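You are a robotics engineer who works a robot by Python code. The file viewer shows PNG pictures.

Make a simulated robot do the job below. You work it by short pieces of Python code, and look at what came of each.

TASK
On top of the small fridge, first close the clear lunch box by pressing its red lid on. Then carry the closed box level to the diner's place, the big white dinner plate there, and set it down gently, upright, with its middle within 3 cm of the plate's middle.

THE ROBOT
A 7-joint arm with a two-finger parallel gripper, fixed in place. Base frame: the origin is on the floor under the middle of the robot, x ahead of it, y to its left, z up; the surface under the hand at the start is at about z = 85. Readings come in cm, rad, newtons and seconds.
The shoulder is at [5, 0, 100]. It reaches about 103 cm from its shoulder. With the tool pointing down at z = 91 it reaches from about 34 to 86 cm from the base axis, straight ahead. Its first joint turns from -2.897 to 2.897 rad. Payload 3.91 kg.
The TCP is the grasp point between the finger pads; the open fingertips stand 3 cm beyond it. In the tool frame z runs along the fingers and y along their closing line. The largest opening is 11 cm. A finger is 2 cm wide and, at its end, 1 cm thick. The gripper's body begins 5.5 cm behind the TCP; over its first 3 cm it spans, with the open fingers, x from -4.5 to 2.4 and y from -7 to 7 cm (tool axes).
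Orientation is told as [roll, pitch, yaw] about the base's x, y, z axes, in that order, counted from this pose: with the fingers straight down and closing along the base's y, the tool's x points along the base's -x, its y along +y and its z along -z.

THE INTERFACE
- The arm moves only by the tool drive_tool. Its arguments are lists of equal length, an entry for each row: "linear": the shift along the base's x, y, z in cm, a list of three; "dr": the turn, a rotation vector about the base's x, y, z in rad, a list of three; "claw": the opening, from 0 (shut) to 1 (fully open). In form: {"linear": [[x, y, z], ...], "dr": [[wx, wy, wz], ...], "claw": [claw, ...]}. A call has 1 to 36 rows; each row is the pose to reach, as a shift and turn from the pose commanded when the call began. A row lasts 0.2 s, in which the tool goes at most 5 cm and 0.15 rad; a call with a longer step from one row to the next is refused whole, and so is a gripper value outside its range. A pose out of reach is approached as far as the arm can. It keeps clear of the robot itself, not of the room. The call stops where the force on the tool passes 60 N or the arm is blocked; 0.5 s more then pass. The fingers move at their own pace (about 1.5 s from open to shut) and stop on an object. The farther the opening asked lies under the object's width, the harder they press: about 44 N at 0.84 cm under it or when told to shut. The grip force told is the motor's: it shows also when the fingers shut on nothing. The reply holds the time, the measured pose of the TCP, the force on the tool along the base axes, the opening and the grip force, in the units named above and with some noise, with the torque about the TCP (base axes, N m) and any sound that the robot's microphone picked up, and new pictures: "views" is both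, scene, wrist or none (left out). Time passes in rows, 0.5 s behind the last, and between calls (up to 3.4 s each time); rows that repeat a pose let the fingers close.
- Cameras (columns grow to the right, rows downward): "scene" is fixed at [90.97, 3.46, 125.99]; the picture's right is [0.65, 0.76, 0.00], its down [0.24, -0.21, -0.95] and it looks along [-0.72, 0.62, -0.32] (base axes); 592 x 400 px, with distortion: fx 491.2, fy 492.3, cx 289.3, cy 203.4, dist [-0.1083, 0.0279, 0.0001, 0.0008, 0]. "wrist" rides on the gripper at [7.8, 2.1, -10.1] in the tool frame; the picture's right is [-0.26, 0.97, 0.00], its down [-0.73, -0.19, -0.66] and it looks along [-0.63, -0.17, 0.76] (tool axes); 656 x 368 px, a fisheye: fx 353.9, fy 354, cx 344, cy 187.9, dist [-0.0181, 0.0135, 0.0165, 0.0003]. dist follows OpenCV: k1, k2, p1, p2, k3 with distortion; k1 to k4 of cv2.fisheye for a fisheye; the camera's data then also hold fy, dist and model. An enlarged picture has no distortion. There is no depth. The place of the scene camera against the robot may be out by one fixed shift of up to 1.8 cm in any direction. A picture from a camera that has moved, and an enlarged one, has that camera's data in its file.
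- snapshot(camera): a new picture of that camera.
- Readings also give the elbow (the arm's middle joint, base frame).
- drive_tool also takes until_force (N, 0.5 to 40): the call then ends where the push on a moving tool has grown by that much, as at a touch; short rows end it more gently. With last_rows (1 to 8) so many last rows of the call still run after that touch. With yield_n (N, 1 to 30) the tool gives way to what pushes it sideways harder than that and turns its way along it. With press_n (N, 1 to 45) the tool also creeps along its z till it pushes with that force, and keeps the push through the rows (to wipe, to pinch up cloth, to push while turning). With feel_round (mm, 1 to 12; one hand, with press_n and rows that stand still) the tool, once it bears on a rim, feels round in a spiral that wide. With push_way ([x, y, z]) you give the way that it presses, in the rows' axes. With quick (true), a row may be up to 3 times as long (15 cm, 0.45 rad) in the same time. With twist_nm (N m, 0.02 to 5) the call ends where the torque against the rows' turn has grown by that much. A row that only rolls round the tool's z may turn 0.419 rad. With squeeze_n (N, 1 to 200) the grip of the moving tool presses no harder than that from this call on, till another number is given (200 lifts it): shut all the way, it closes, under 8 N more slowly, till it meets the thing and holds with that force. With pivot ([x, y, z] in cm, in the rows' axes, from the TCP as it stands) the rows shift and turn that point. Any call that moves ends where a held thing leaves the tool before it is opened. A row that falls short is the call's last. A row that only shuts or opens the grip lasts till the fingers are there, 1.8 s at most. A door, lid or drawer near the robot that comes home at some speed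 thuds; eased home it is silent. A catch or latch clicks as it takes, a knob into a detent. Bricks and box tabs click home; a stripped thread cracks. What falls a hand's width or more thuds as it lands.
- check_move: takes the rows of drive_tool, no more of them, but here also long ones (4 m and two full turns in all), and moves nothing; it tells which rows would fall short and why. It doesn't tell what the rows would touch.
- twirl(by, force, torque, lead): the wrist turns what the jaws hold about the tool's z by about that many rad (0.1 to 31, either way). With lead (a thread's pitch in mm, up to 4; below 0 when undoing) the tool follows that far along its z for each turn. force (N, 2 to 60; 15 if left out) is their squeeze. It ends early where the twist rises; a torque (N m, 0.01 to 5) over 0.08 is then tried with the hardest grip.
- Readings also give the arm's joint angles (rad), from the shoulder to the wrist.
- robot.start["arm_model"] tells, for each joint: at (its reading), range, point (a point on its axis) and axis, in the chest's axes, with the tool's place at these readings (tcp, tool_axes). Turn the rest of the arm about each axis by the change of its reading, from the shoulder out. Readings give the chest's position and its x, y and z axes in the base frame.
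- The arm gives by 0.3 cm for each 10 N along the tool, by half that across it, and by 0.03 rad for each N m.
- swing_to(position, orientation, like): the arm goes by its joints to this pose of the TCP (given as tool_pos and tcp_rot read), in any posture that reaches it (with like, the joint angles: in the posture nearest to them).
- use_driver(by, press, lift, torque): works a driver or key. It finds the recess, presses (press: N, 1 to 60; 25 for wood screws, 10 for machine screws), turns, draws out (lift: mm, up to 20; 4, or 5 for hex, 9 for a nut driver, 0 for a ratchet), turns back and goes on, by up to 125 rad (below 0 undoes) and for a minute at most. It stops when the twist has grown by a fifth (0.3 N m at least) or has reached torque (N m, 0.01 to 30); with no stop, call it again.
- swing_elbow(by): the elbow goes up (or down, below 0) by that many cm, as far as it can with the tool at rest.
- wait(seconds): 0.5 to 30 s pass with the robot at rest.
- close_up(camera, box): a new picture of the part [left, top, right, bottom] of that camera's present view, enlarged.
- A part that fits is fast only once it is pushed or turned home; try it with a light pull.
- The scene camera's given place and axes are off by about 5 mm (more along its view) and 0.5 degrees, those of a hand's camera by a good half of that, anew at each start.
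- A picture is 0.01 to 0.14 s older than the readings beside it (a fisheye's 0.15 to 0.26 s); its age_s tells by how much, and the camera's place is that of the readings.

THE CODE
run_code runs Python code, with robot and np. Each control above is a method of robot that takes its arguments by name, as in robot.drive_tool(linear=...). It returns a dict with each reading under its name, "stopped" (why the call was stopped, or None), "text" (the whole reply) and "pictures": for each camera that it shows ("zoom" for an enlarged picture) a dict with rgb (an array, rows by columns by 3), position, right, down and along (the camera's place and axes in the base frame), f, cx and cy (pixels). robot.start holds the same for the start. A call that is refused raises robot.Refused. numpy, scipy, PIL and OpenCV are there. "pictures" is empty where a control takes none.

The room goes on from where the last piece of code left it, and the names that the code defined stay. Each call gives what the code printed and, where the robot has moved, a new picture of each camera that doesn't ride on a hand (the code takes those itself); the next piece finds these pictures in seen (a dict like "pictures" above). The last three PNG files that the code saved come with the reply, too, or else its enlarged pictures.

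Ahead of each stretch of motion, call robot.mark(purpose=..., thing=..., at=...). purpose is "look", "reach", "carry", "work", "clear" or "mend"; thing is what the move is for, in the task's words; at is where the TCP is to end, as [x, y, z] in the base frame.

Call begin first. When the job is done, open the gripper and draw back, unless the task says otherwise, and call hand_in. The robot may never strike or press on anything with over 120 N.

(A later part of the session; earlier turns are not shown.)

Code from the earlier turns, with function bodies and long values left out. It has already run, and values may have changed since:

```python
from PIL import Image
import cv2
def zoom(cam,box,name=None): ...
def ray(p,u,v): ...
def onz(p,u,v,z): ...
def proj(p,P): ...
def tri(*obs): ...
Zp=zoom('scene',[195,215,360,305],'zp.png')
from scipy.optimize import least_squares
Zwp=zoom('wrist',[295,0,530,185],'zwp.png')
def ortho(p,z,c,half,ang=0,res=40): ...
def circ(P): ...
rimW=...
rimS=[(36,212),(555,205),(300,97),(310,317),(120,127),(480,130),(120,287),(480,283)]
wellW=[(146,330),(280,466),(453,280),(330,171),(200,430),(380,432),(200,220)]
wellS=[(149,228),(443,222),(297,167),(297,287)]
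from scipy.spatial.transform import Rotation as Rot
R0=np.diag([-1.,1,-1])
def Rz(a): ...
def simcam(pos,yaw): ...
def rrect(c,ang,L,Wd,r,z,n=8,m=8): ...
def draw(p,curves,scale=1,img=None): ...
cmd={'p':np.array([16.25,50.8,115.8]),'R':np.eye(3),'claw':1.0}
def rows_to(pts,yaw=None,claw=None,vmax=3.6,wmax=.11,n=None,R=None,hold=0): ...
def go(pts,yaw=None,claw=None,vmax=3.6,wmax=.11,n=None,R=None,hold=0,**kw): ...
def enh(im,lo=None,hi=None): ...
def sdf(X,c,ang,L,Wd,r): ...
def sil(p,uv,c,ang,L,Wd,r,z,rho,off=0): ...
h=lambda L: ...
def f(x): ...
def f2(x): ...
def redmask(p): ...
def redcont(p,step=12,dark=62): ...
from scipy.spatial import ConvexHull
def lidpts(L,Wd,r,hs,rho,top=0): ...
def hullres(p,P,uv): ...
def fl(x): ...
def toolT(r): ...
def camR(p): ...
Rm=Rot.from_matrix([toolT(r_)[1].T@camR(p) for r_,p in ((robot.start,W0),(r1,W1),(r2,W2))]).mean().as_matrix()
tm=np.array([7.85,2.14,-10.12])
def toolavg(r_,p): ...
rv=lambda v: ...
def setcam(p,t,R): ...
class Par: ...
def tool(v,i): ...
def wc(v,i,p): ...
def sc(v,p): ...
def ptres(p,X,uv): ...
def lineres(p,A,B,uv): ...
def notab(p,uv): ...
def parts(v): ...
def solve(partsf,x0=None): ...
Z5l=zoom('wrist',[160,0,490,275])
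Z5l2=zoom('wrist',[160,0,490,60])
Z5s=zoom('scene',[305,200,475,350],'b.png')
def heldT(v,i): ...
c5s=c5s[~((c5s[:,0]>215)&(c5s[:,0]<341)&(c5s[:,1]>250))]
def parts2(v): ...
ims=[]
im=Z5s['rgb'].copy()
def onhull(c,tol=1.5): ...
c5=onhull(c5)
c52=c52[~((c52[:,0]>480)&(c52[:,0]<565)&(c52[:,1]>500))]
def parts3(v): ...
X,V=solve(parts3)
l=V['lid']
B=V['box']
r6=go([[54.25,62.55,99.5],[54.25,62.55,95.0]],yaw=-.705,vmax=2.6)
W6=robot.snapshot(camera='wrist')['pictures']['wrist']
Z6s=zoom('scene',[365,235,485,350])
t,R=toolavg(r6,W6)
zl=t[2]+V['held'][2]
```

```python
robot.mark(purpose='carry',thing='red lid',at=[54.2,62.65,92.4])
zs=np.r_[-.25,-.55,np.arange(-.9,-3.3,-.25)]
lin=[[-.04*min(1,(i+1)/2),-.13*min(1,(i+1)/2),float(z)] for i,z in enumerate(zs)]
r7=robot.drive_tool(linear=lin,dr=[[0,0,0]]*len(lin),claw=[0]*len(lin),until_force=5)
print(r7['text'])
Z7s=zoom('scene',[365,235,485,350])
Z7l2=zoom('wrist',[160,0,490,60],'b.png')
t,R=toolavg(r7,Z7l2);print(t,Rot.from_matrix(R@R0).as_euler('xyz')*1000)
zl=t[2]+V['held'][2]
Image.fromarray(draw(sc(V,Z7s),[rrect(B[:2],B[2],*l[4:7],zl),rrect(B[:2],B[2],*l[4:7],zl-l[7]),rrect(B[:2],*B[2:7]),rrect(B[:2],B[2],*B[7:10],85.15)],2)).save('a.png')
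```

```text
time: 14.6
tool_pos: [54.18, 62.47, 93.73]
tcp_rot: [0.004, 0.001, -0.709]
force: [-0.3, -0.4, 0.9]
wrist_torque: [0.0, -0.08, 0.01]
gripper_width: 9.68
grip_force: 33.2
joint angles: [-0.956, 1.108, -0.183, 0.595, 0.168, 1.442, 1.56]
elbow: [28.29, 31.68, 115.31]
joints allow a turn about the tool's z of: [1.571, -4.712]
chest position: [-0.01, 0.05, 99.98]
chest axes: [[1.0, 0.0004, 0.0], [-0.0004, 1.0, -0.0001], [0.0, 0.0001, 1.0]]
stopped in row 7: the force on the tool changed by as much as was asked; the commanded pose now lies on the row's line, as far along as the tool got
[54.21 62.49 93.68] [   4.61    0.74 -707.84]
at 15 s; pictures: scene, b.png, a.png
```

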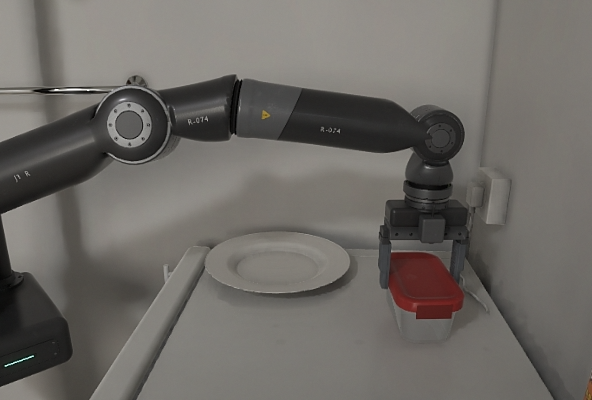

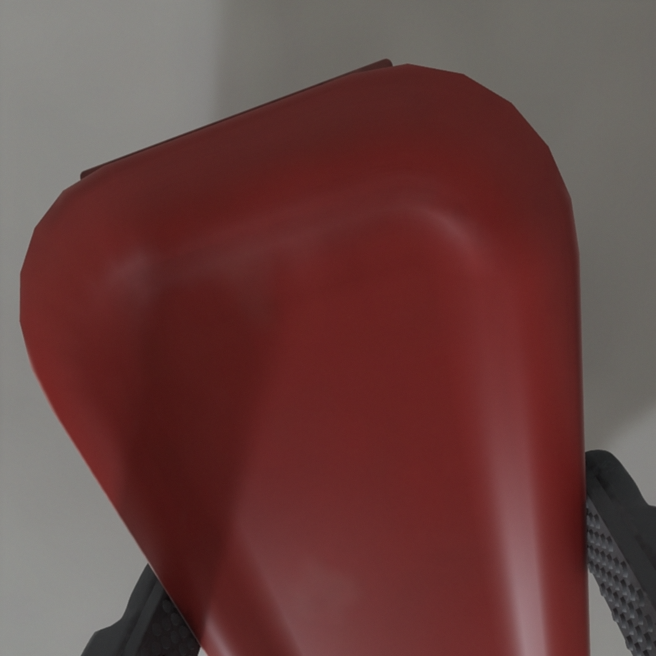

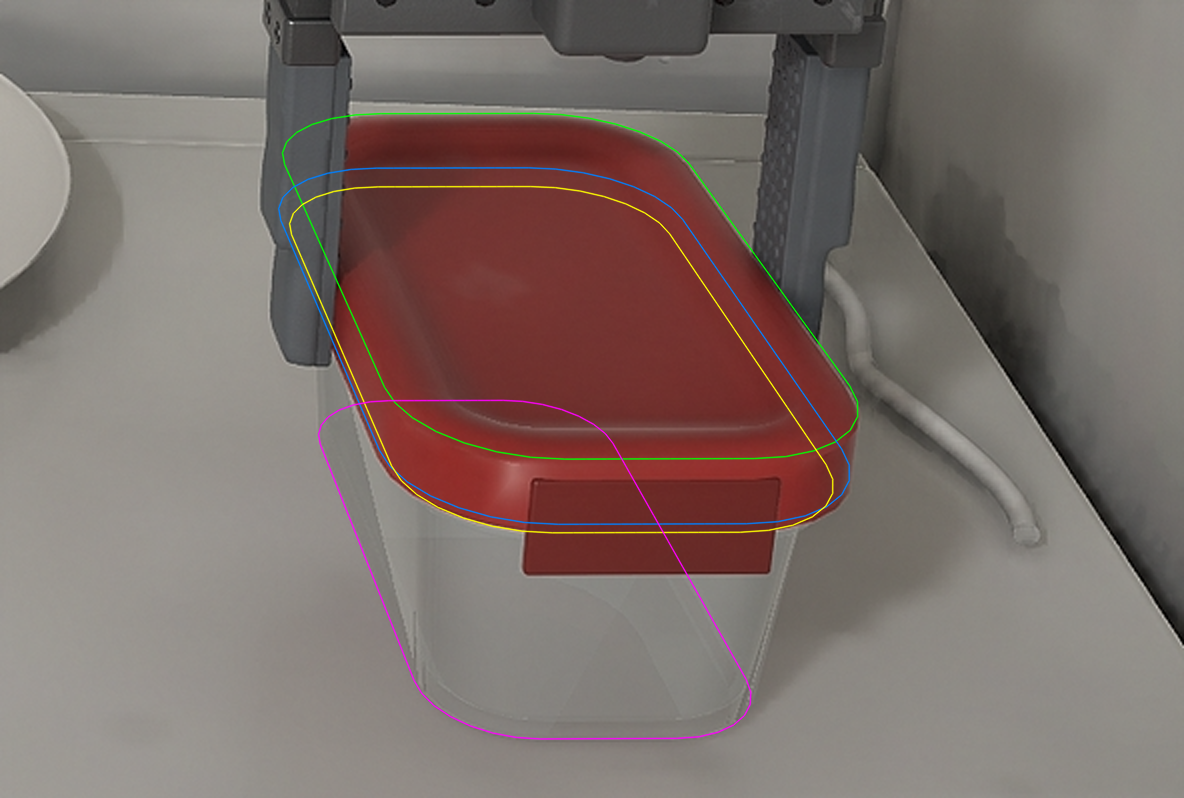

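```python
def fitlid(Z,t,R,tabpx=None,show=True):
    p=sc(V,Z);Rw=R@R0;t0=t+Rw@V['held'][:3];Rl=Rw@rv(V['held'][3:])
    P0=lidpts(*V['lid'][4:9]);c=redcont(Z,5,dark=85)
    c=c[abs(hullres(p,P0@Rl.T+t0,c))<.25]
    ta=V['tab'];zb=V['zt'][0]-V['lid'][2]
    TP=np.array([[ta[0],-ta[1],zb],[ta[0],ta[1],zb],[ta[0],-ta[1],zb+ta[2]],[ta[0],ta[1],zb+ta[2]]])
    def F(x):
        Rr=rv(x[3:])@Rl;o=[hullres(p,P0@Rr.T+t0+x[:3],c)/.07,x/([.07]*3+[.002]*3)]
        if tabpx:o.append(ptres(p,TP@Rr.T+t0+x[:3],h(tabpx))/.06)
        return np.concatenate(o)
    s=least_squares(F,np.zeros(6),loss='soft_l1',x_scale=[.07]*3+[.002]*3)
    tt=t0+s.x[:3];e=Rot.from_matrix(rv(s.x[3:])@Rl).as_euler('xyz')
    print('lid',tt,e*1000,'off xy',tt[:2]-B[:2],'off s,t',(tt[:2]-B[:2])@Rz(B[2])[:2,:2],'dyaw',round(e[2]-B[2],4))
fitlid(Z6s,*toolavg(r6,W6),[(534,515),(783,516),(544,421),(795,420)])
fitlid(Z7s,*toolavg(r7,Z7l2),[(523,574),(770,574),(531,479),(781,478)])
```

```text
lid [54.28 62.77 93.66] [   1.11    7.55 -703.81] off xy [0.05 0.15] off s,t [-0.06  0.15] dyaw -0.0012
lid [54.32 62.47 92.44] [   2.02    3.85 -704.76] off xy [ 0.09 -0.15] off s,t [ 0.16 -0.06] dyaw -0.0021
at 15 s; pictures: none, as the robot has not moved
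```

```python
robot.mark(purpose='work',thing='red lid',at=[54.2,62.65,92.3])
lin=[[-.06,.14,0]]+[[-.06,.14,float(z)] for z in np.arange(-.15,-2.3,-.15)]
r8=robot.drive_tool(linear=lin,dr=[[0,0,.002]]*len(lin),claw=[0]*len(lin),until_force=15)
print(r8['text'])
def look(r):
    Zs=zoom('scene',[365,235,485,350])
    Zw_=zoom('wrist',[160,0,490,60],'b.png')
    t,R=toolavg(r,Zw_);print(t,Rot.from_matrix(R@R0).as_euler('xyz')*1000)
    zl=t[2]+V['held'][2]
    Image.fromarray(draw(sc(V,Zs),[rrect(B[:2],B[2],*l[4:7],zl),rrect(B[:2],B[2],*l[4:7],zl-l[7]),rrect(B[:2],*B[2:7]),rrect(B[:2],B[2],*B[7:10],85.15)],2)).save('a.png')
    fitlid(Zs,t,R)
    return Zs,Zw_
Z8s,Z8w=look(r8)
```

```text
time: 18.1
tool_pos: [54.16, 62.66, 92.67]
tcp_rot: [0.0, -0.001, -0.703]
force: [0.3, 0.4, 1.9]
wrist_torque: [0.01, 0.01, 0.0]
gripper_width: 9.68
grip_force: 33.6
joint angles: [-0.958, 1.115, -0.183, 0.606, 0.164, 1.429, 1.559]
elbow: [28.24, 31.95, 114.88]
joints allow a turn about the tool's z of: [1.571, -4.712]
chest position: [-0.01, 0.05, 99.98]
chest axes: [[1.0, 0.0004, 0.0], [-0.0004, 1.0, -0.0001], [0.0, 0.0001, 1.0]]
heard: snap
stopped in row 15: the force on the tool changed by as much as was asked; the commanded pose now lies on the row's line, as far along as the tool got
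[54.14 62.66 92.66] [   0.83   -0.94 -702.75]
lid [54.17 62.59 91.43] [  -1.3     2.78 -699.83] off xy [-0.06 -0.02] off s,t [-0.03 -0.05] dyaw 0.0028
at 18 s; pictures: scene, b.png, a.png
```

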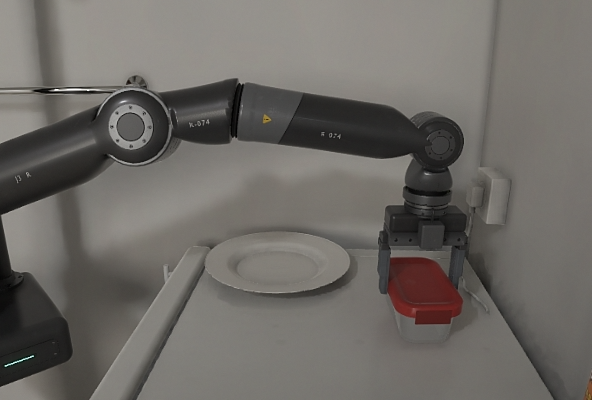

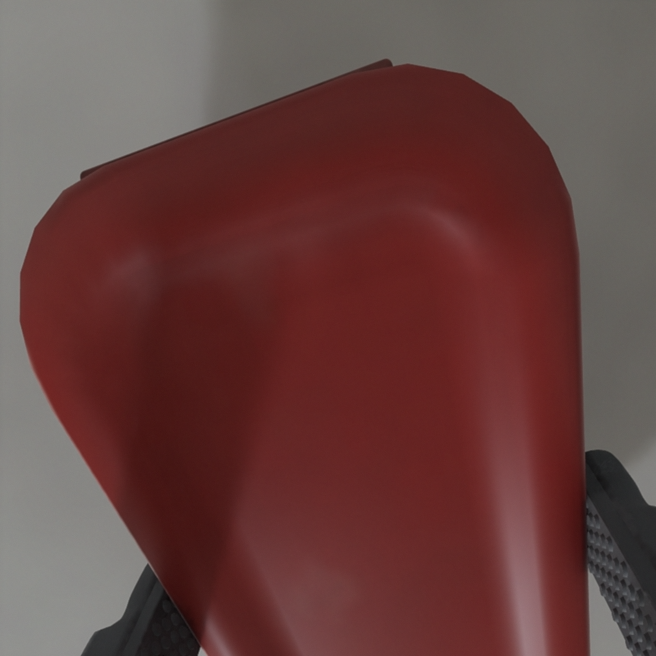

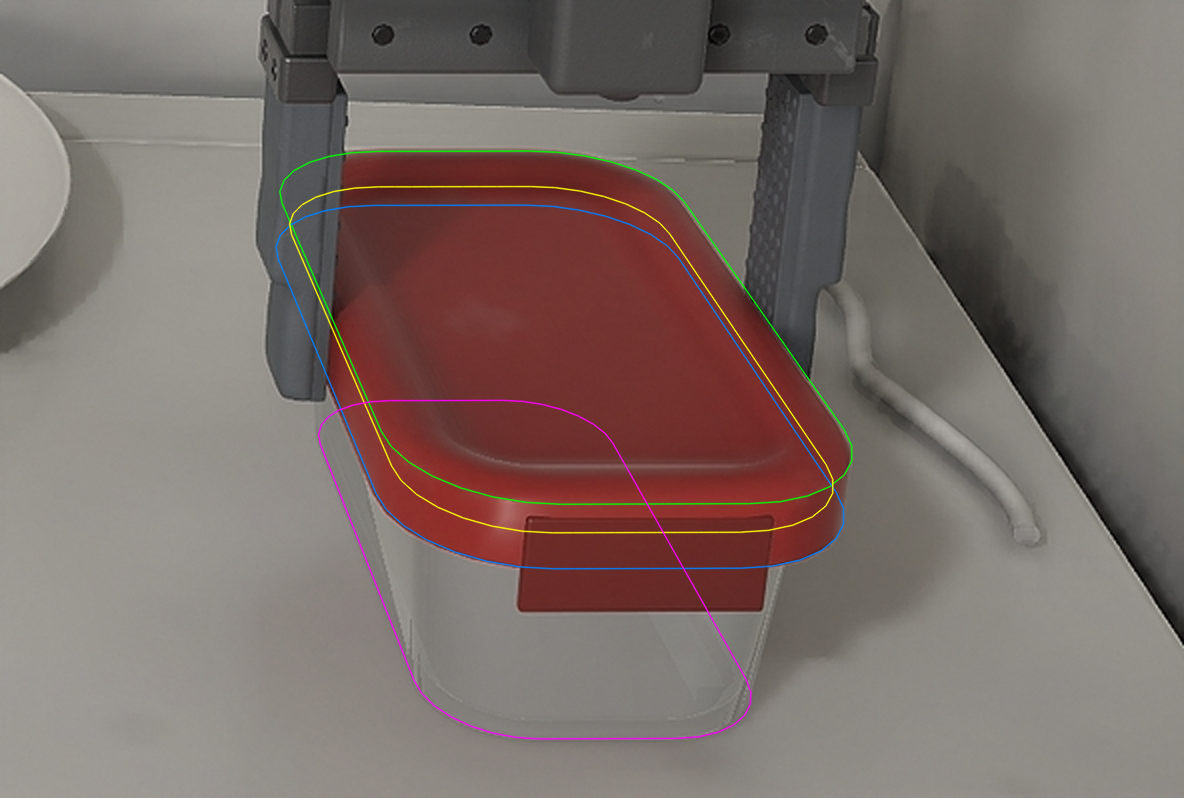

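```python
robot.mark(purpose='work',thing='red lid',at=[54.15,62.65,92.5])
lin=[[0,0,float(z)] for z in np.arange(-.25,-1.9,-.2)]
r9=robot.drive_tool(linear=lin,dr=[[0,0,0]]*len(lin),claw=[0]*len(lin),until_force=24)
print(r9['text'])
Z9s,Z9w=look(r9)
```

```text
time: 20.3
tool_pos: [54.15, 62.66, 92.67]
tcp_rot: [0.0, -0.001, -0.703]
force: [-0.6, -0.5, 1.7]
wrist_torque: [-0.01, 0.04, 0.0]
gripper_width: 9.68
grip_force: 33.3
joint angles: [-0.958, 1.115, -0.182, 0.606, 0.164, 1.429, 1.559]
elbow: [28.24, 31.95, 114.88]
joints allow a turn about the tool's z of: [1.571, -4.712]
chest position: [-0.01, 0.05, 99.98]
chest axes: [[1.0, 0.0004, 0.0], [-0.0004, 1.0, -0.0001], [0.0, 0.0001, 1.0]]
stopped in row 9: the force on the tool changed by as much as was asked; the commanded pose now lies on the row's line, as far along as the tool got
[54.13 62.67 92.66] [   0.8    -0.95 -702.84]
lid [54.16 62.59 91.43] [  -1.13    2.64 -700.07] off xy [-0.07 -0.02] off s,t [-0.04 -0.06] dyaw 0.0026
at 20 s; pictures: scene, b.png, a.png
```

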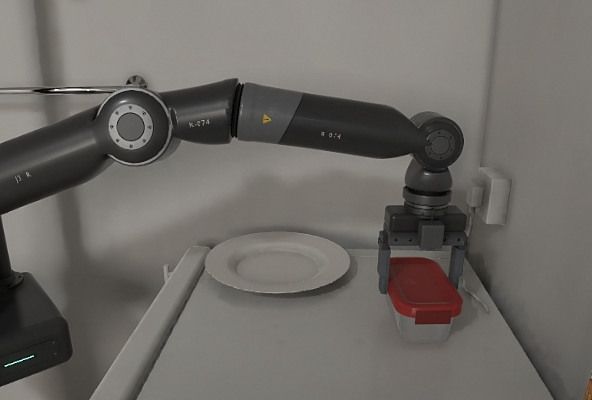

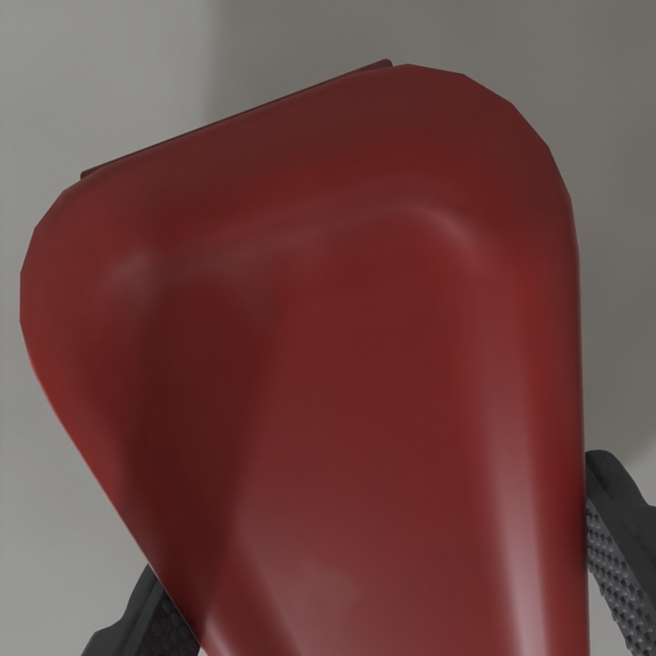

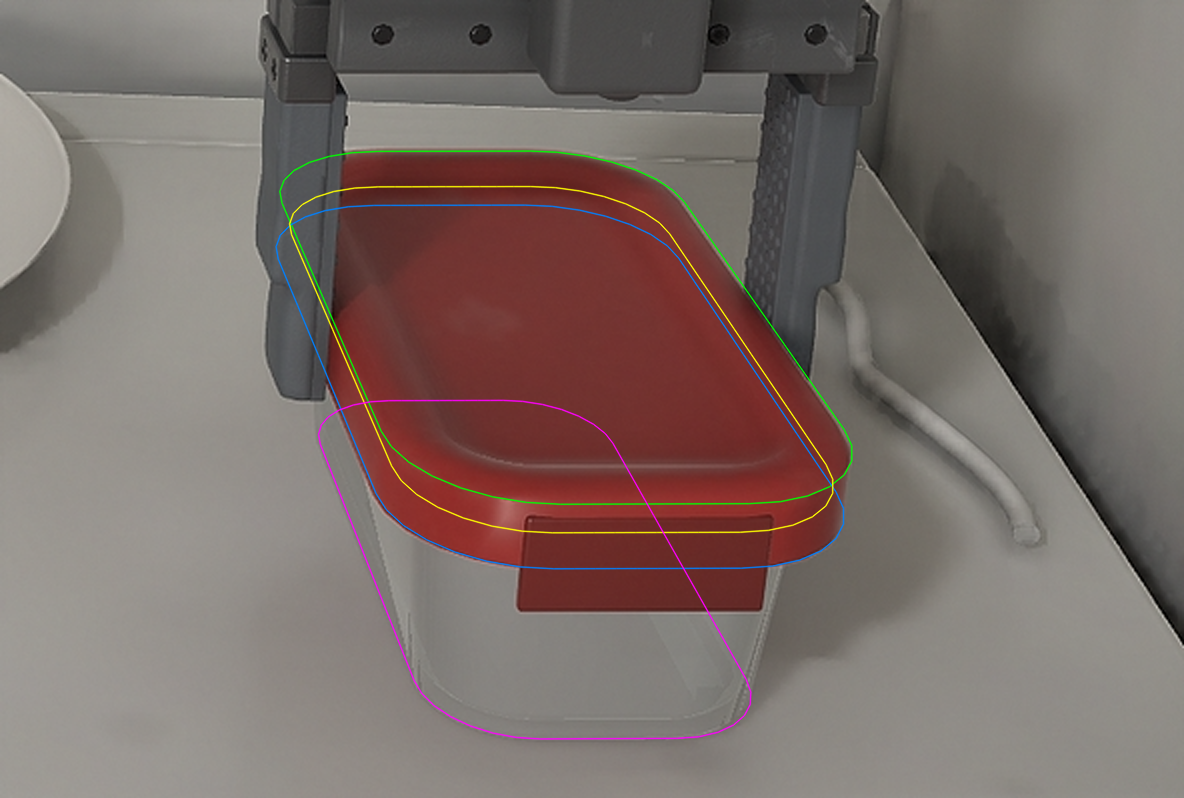

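```python
pw,ps=wc(V,0,Zwp),sc(V,Zp)
for z in (87.3,87.5,87.7): print(z,circ([onz(pw,*q,z) for q in rimW]),circ([onz(ps,*q,z) for q in rimS]))
for z in (85.3,85.5,85.8): print('well',z,circ([onz(pw,*q,z) for q in wellW]),circ([onz(ps,*q,z) for q in wellS]))
cmd['p']=np.array([54.15,62.56,92.6]);cmd['R']=Rz(-.703)
robot.mark(purpose='carry',thing='closed lunch box',at=[26.9,56.9,93.2])
r10=go([53.9,62.5,95.0],n=4)
Z10s=zoom('scene',[365,235,485,350]);Image.fromarray(draw(Z10s,[],2)).save('a.png')
Z10p=zoom('scene',[195,215,360,305])
```

```text
87.3 (array([27.06, 56.96]), np.float64(13.45), np.float64(0.11)) (array([26.85, 57.07]), np.float64(13.48), np.float64(0.08))
87.5 (array([26.96, 56.94]), np.float64(13.38), np.float64(0.11)) (array([27.19, 56.79]), np.float64(13.41), np.float64(0.08))
87.7 (array([26.86, 56.92]), np.float64(13.31), np.float64(0.11)) (array([27.52, 56.51]), np.float64(13.34), np.float64(0.08))
well 85.3 (array([27.08, 57.11]), np.float64(7.67), np.float64(0.18)) (array([26.53, 57.34]), np.float64(7.54), np.float64(0.27))
well 85.5 (array([26.99, 57.09]), np.float64(7.63), np.float64(0.18)) (array([26.85, 57.08]), np.float64(7.51), np.float64(0.27))
well 85.8 (array([26.85, 57.05]), np.float64(7.57), np.float64(0.18)) (array([27.33, 56.69]), np.float64(7.45), np.float64(0.27))
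time: 21.7
tool_pos: [54.02, 62.45, 94.91]
tcp_rot: [0.001, 0.001, -0.703]
force: [-0.7, -0.2, -1.9]
wrist_torque: [0.0, -0.02, -0.02]
gripper_width: 9.68
grip_force: 33.1
joint angles: [-0.958, 1.096, -0.182, 0.586, 0.162, 1.466, 1.562]
elbow: [27.85, 31.72, 115.89]
joints allow a turn about the tool's z of: [1.571, -4.712]
chest position: [-0.0, 0.05, 99.98]
chest axes: [[1.0, 0.0004, -0.0001], [-0.0004, 1.0, -0.0001], [0.0001, 0.0001, 1.0]]
at 22 s; pictures: scene, a.png
```

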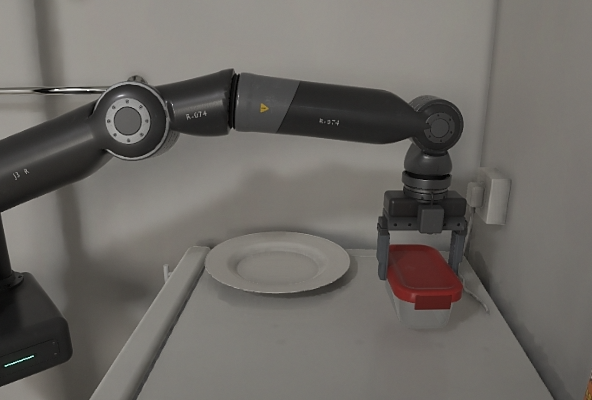

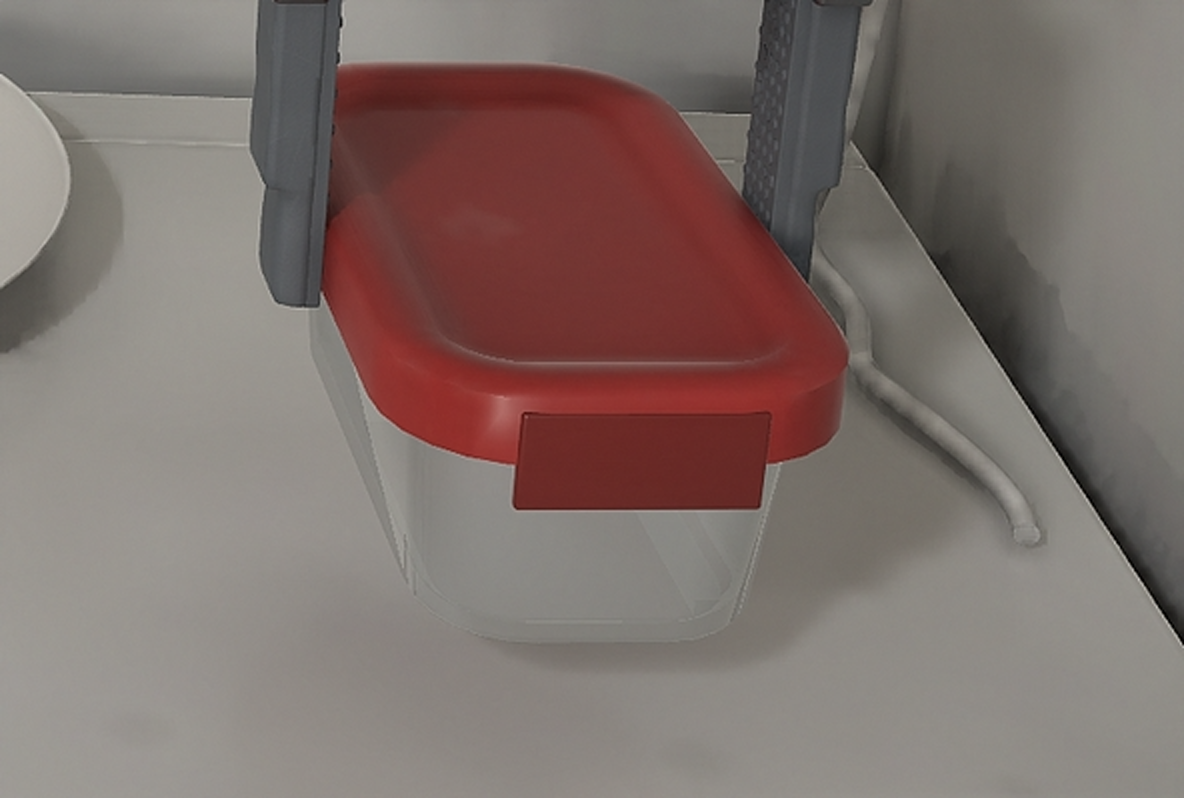

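```python
pts=[[51,62,100.5],[27,56.95,101],[27,56.95,98.5],[27,56.95,94.6]]
rows,*_=rows_to(pts,vmax=2.8)
Pp=np.array(rows['linear'])+cmd['p']
d=np.linalg.norm(Pp[:,:2]-[27,56.95],axis=1)
clr=Pp[:,2]-7.67-np.where(d>21.5,85,np.interp(d+7.5,[7.5,9,13.5],[85.6,86.9,87.6]))
print(len(Pp),clr)
assert clr.min()>1
robot.mark(purpose='carry',thing='closed lunch box',at=[27,56.95,93.2])
r11=go(pts,vmax=2.8)
Z11s=zoom('scene',[195,195,360,305])
Z11w=zoom('wrist',[160,0,490,60])
W11=robot.snapshot(camera='wrist')['pictures']['wrist']
t,R=toolavg(r11,W11);print(t)
th=np.linspace(0,2*np.pi,90);ring=lambda r,z:np.c_[27+r*np.cos(th),56.95+r*np.sin(th),np.full(90,z)]
Image.fromarray(draw(sc(V,Z11s),[ring(13.42,87.4),ring(7.55,85.55),rrect(t[:2],B[2],*B[7:10],t[2]-7.5)],2)).save('a.png')
pw=setcam(W11,t+R@(tm+V['m'][:3]),R@rv(V['m'][3:])@Rm)
Image.fromarray(draw(pw,[ring(13.42,87.4),ring(7.55,85.55)],2)).save('b.png')
```

```text
17 [2.59 3.25 4.03 4.78 5.43 3.38 3.8  4.1  4.25 4.25 4.07 4.01 3.61 3.39
 2.48 1.64 1.33]
time: 25.4
tool_pos: [27.01, 56.89, 94.55]
tcp_rot: [0.001, 0.001, -0.703]
force: [0.1, -0.2, 0.1]
wrist_torque: [-0.01, -0.01, -0.02]
gripper_width: 9.68
grip_force: 33.1
joint angles: [-1.321, 0.557, -0.168, 1.599, 0.105, 0.993, 1.827]
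elbow: [11.99, 24.82, 133.62]
joints allow a turn about the tool's z of: [1.571, -5.585]
chest position: [-0.01, 0.05, 99.98]
chest axes: [[1.0, 0.0004, 0.0], [-0.0004, 1.0, -0.0001], [0.0, 0.0001, 1.0]]
[27.05 56.94 94.51]
at 25 s; pictures: scene, a.png, b.png
```

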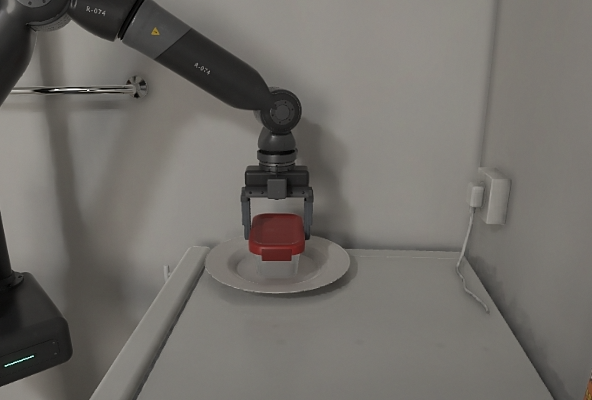

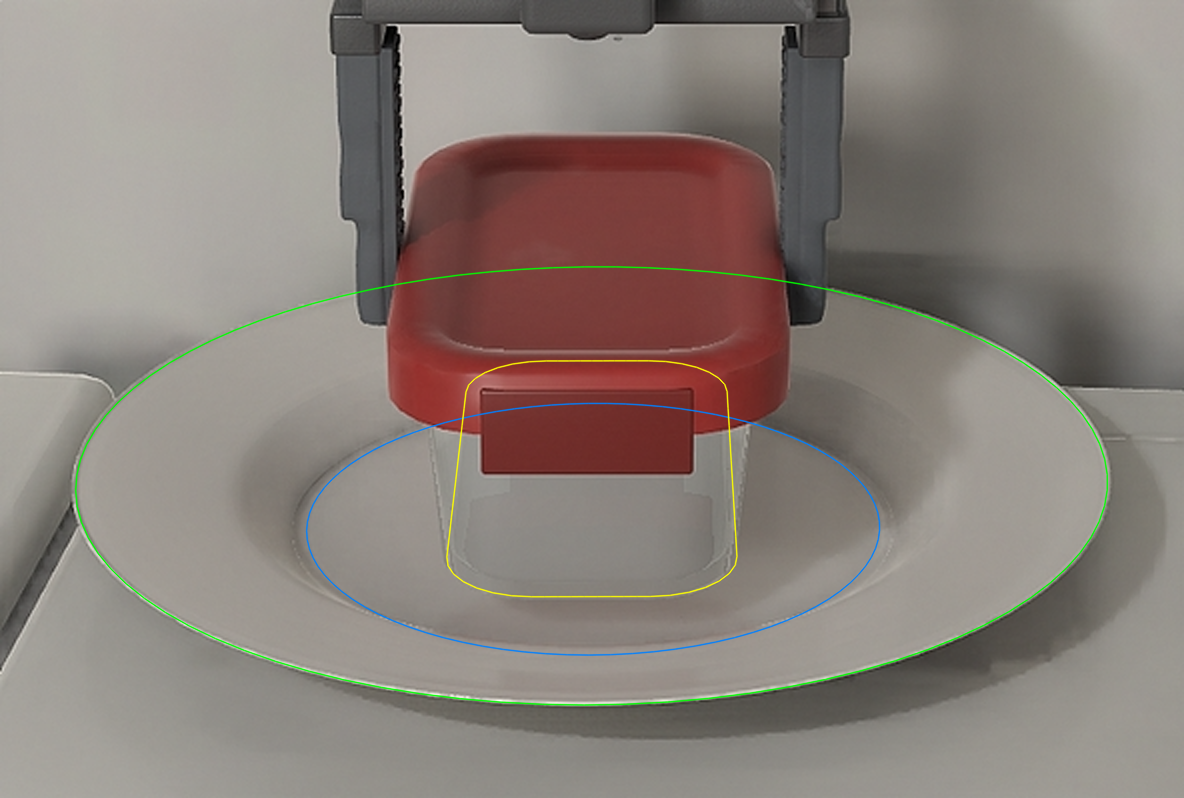

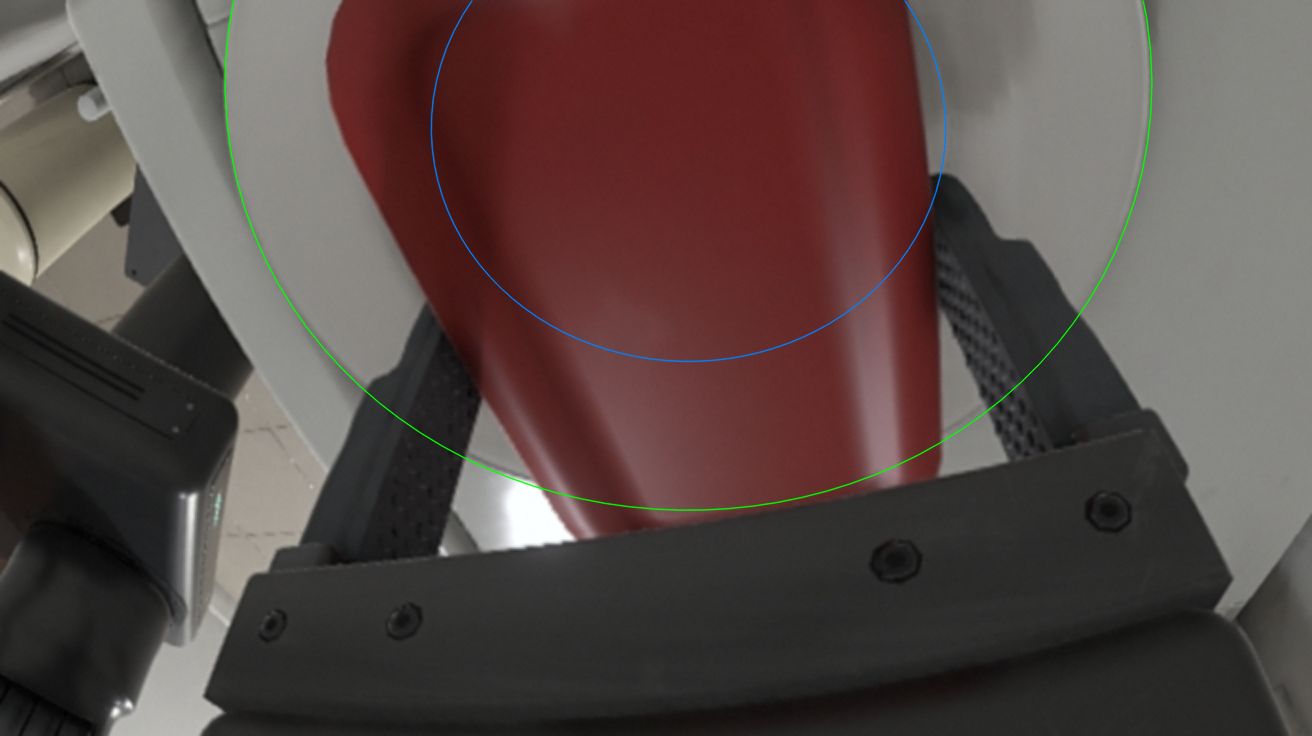

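```python
robot.mark(purpose='carry',thing='closed lunch box',at=[26.85,57.0,93.1])
zs=np.arange(-.25,-2.5,-.2)
lin=[[-.15*min(1,(i+1)/3),.07*min(1,(i+1)/3),float(z)] for i,z in enumerate(zs)]
r12=robot.drive_tool(linear=lin,dr=[[0,0,0]]*len(lin),claw=[0]*len(lin),until_force=3)
print(r12['text'])
Z12s=zoom('scene',[195,195,360,305]);Image.fromarray(draw(Z12s,[],2)).save('a.png')
```

```text
time: 27.5
tool_pos: [26.74, 57.19, 93.33]
tcp_rot: [0.001, 0.001, -0.703]
force: [-0.1, -0.5, -0.4]
wrist_torque: [0.02, -0.01, 0.01]
gripper_width: 9.68
grip_force: 33.1
joint angles: [-1.325, 0.572, -0.164, 1.606, 0.106, 0.97, 1.831]
elbow: [11.74, 25.07, 133.17]
joints allow a turn about the tool's z of: [1.571, -5.585]
chest position: [-0.01, 0.05, 99.98]
chest axes: [[1.0, 0.0004, 0.0], [-0.0004, 1.0, -0.0001], [0.0, 0.0001, 1.0]]
stopped in row 8: the force on the tool changed by as much as was asked; the commanded pose now lies on the row's line, as far along as the tool got
at 28 s; pictures: scene, a.png
```

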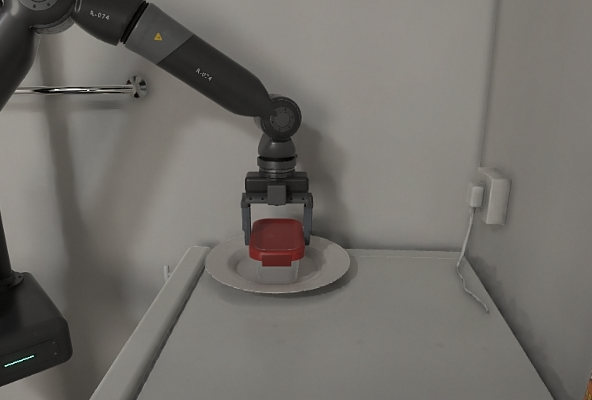

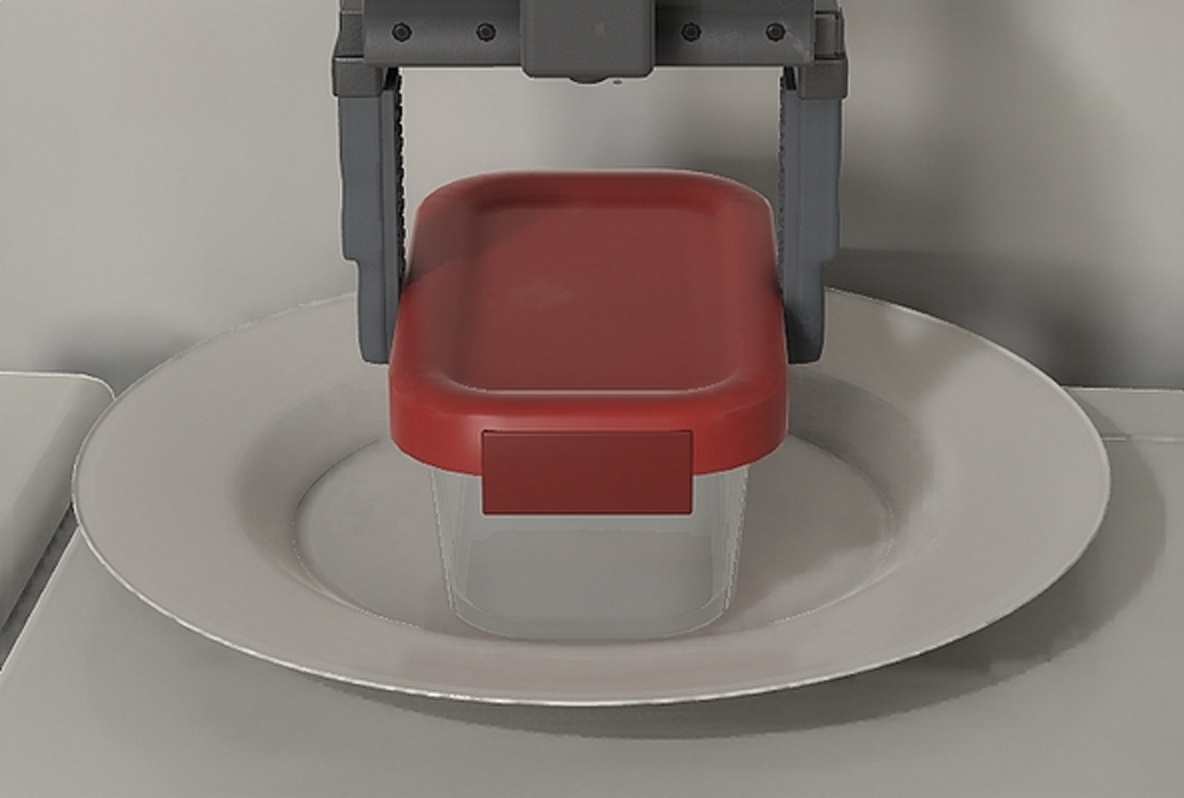

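```python
robot.mark(purpose='clear',thing='closed lunch box',at=[26.85,57.0,107])
u=np.arange(1,9)/8;u=u*u*(3-2*u)
lin=[[0,0,0]]*5+[[0,0,float(13.7*a)] for a in u]
r13=robot.drive_tool(linear=lin,dr=[[0,0,0]]*len(lin),claw=[1]*len(lin))
print(r13['text'])
Z13s=zoom('scene',[195,195,360,305]);W13=robot.snapshot(camera='wrist')['pictures']['wrist']
Z13w=zoom('wrist',[160,0,520,160])
t,R=toolavg(r13,W13);pw=setcam(Z13w,t+R@(tm+V['m'][:3]),R@rv(V['m'][3:])@Rm);ps=sc(V,Z13s)
P0=lidpts(*V['lid'][4:9]);cw=onhull(redcont(Z13w,8),3);cs=redcont(Z13s,5,dark=80)
def F(x):
    P=P0@Rot.from_euler('xyz',x[3:]).as_matrix().T+x[:3];return np.r_[hullres(pw,P,cw),hullres(ps,P,cs)]
s=least_squares(F,[26.9,57.1,92.1,0,0,-.7],loss='cauchy',f_scale=.03);print('lid',s.x[:3],np.degrees(s.x[3:]),'from plate middle',np.linalg.norm(s.x[:2]-[27,56.95]))
cv=[ring(13.42,87.4),rrect(s.x[:2],s.x[5],*l[4:7],s.x[2])]
Image.fromarray(draw(ps,cv,2)).save('a.png');Image.fromarray(draw(pw,cv,1)).save('b.png')
```

```text
time: 30.9
tool_pos: [26.96, 57.18, 107.05]
tcp_rot: [0.001, 0.001, -0.703]
force: [0.3, -0.3, -0.4]
wrist_torque: [-0.01, 0.01, -0.03]
gripper_width: 11.0
grip_force: 0.1
joint angles: [-1.325, 0.456, -0.169, 1.431, 0.077, 1.26, 1.854]
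elbow: [10.97, 21.17, 136.23]
joints allow a turn about the tool's z of: [1.222, -5.585]
chest position: [-0.01, 0.05, 99.98]
chest axes: [[1.0, 0.0004, 0.0], [-0.0004, 1.0, -0.0001], [0.0, 0.0001, 1.0]]
lid [26.81 56.99 92.09] [ -0.08   0.16 -40.62] from plate middle 0.18984025880509697
at 31 s; pictures: scene, a.png, b.png
```

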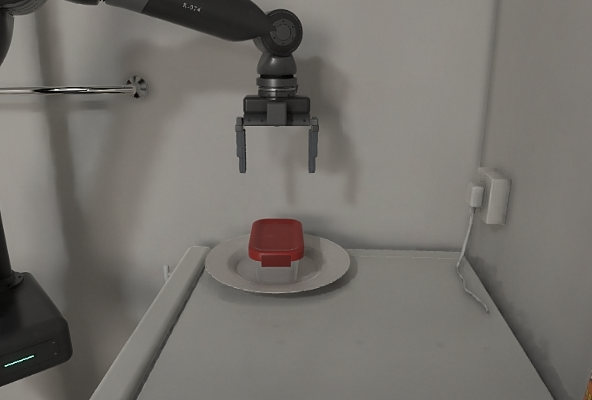

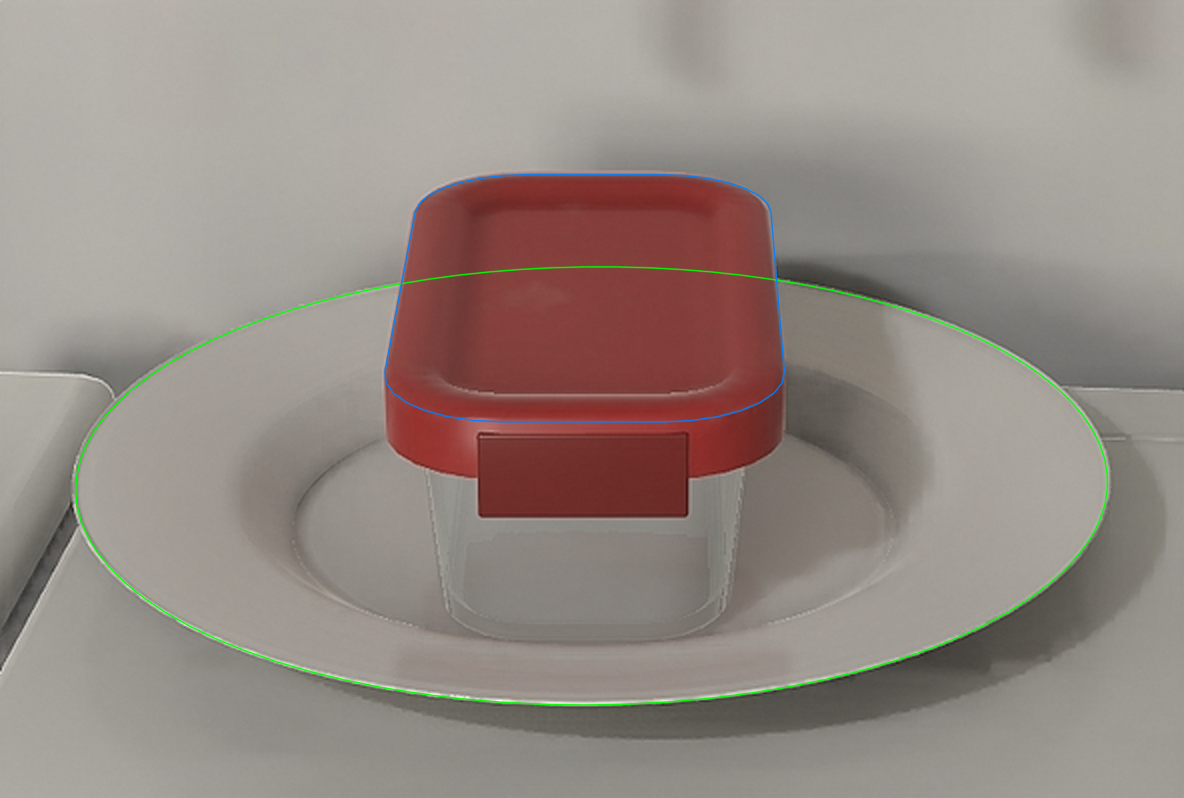

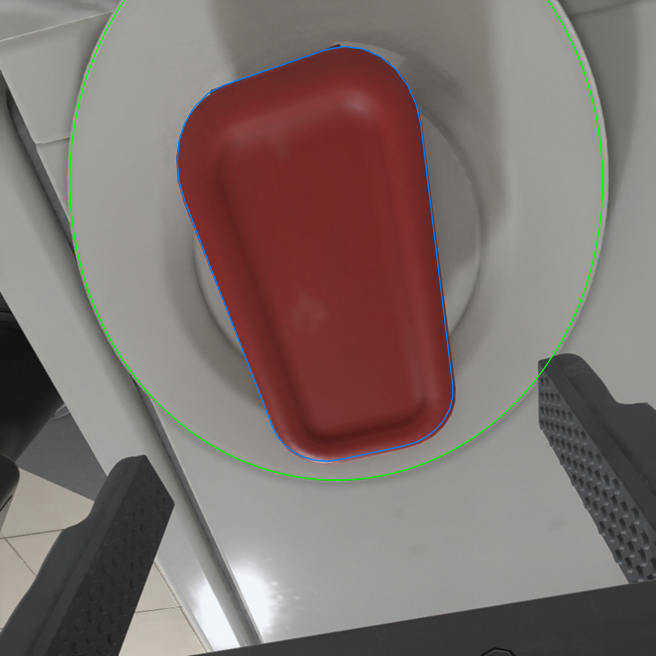

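Request:
hand_in()

```text
Handed in.
```

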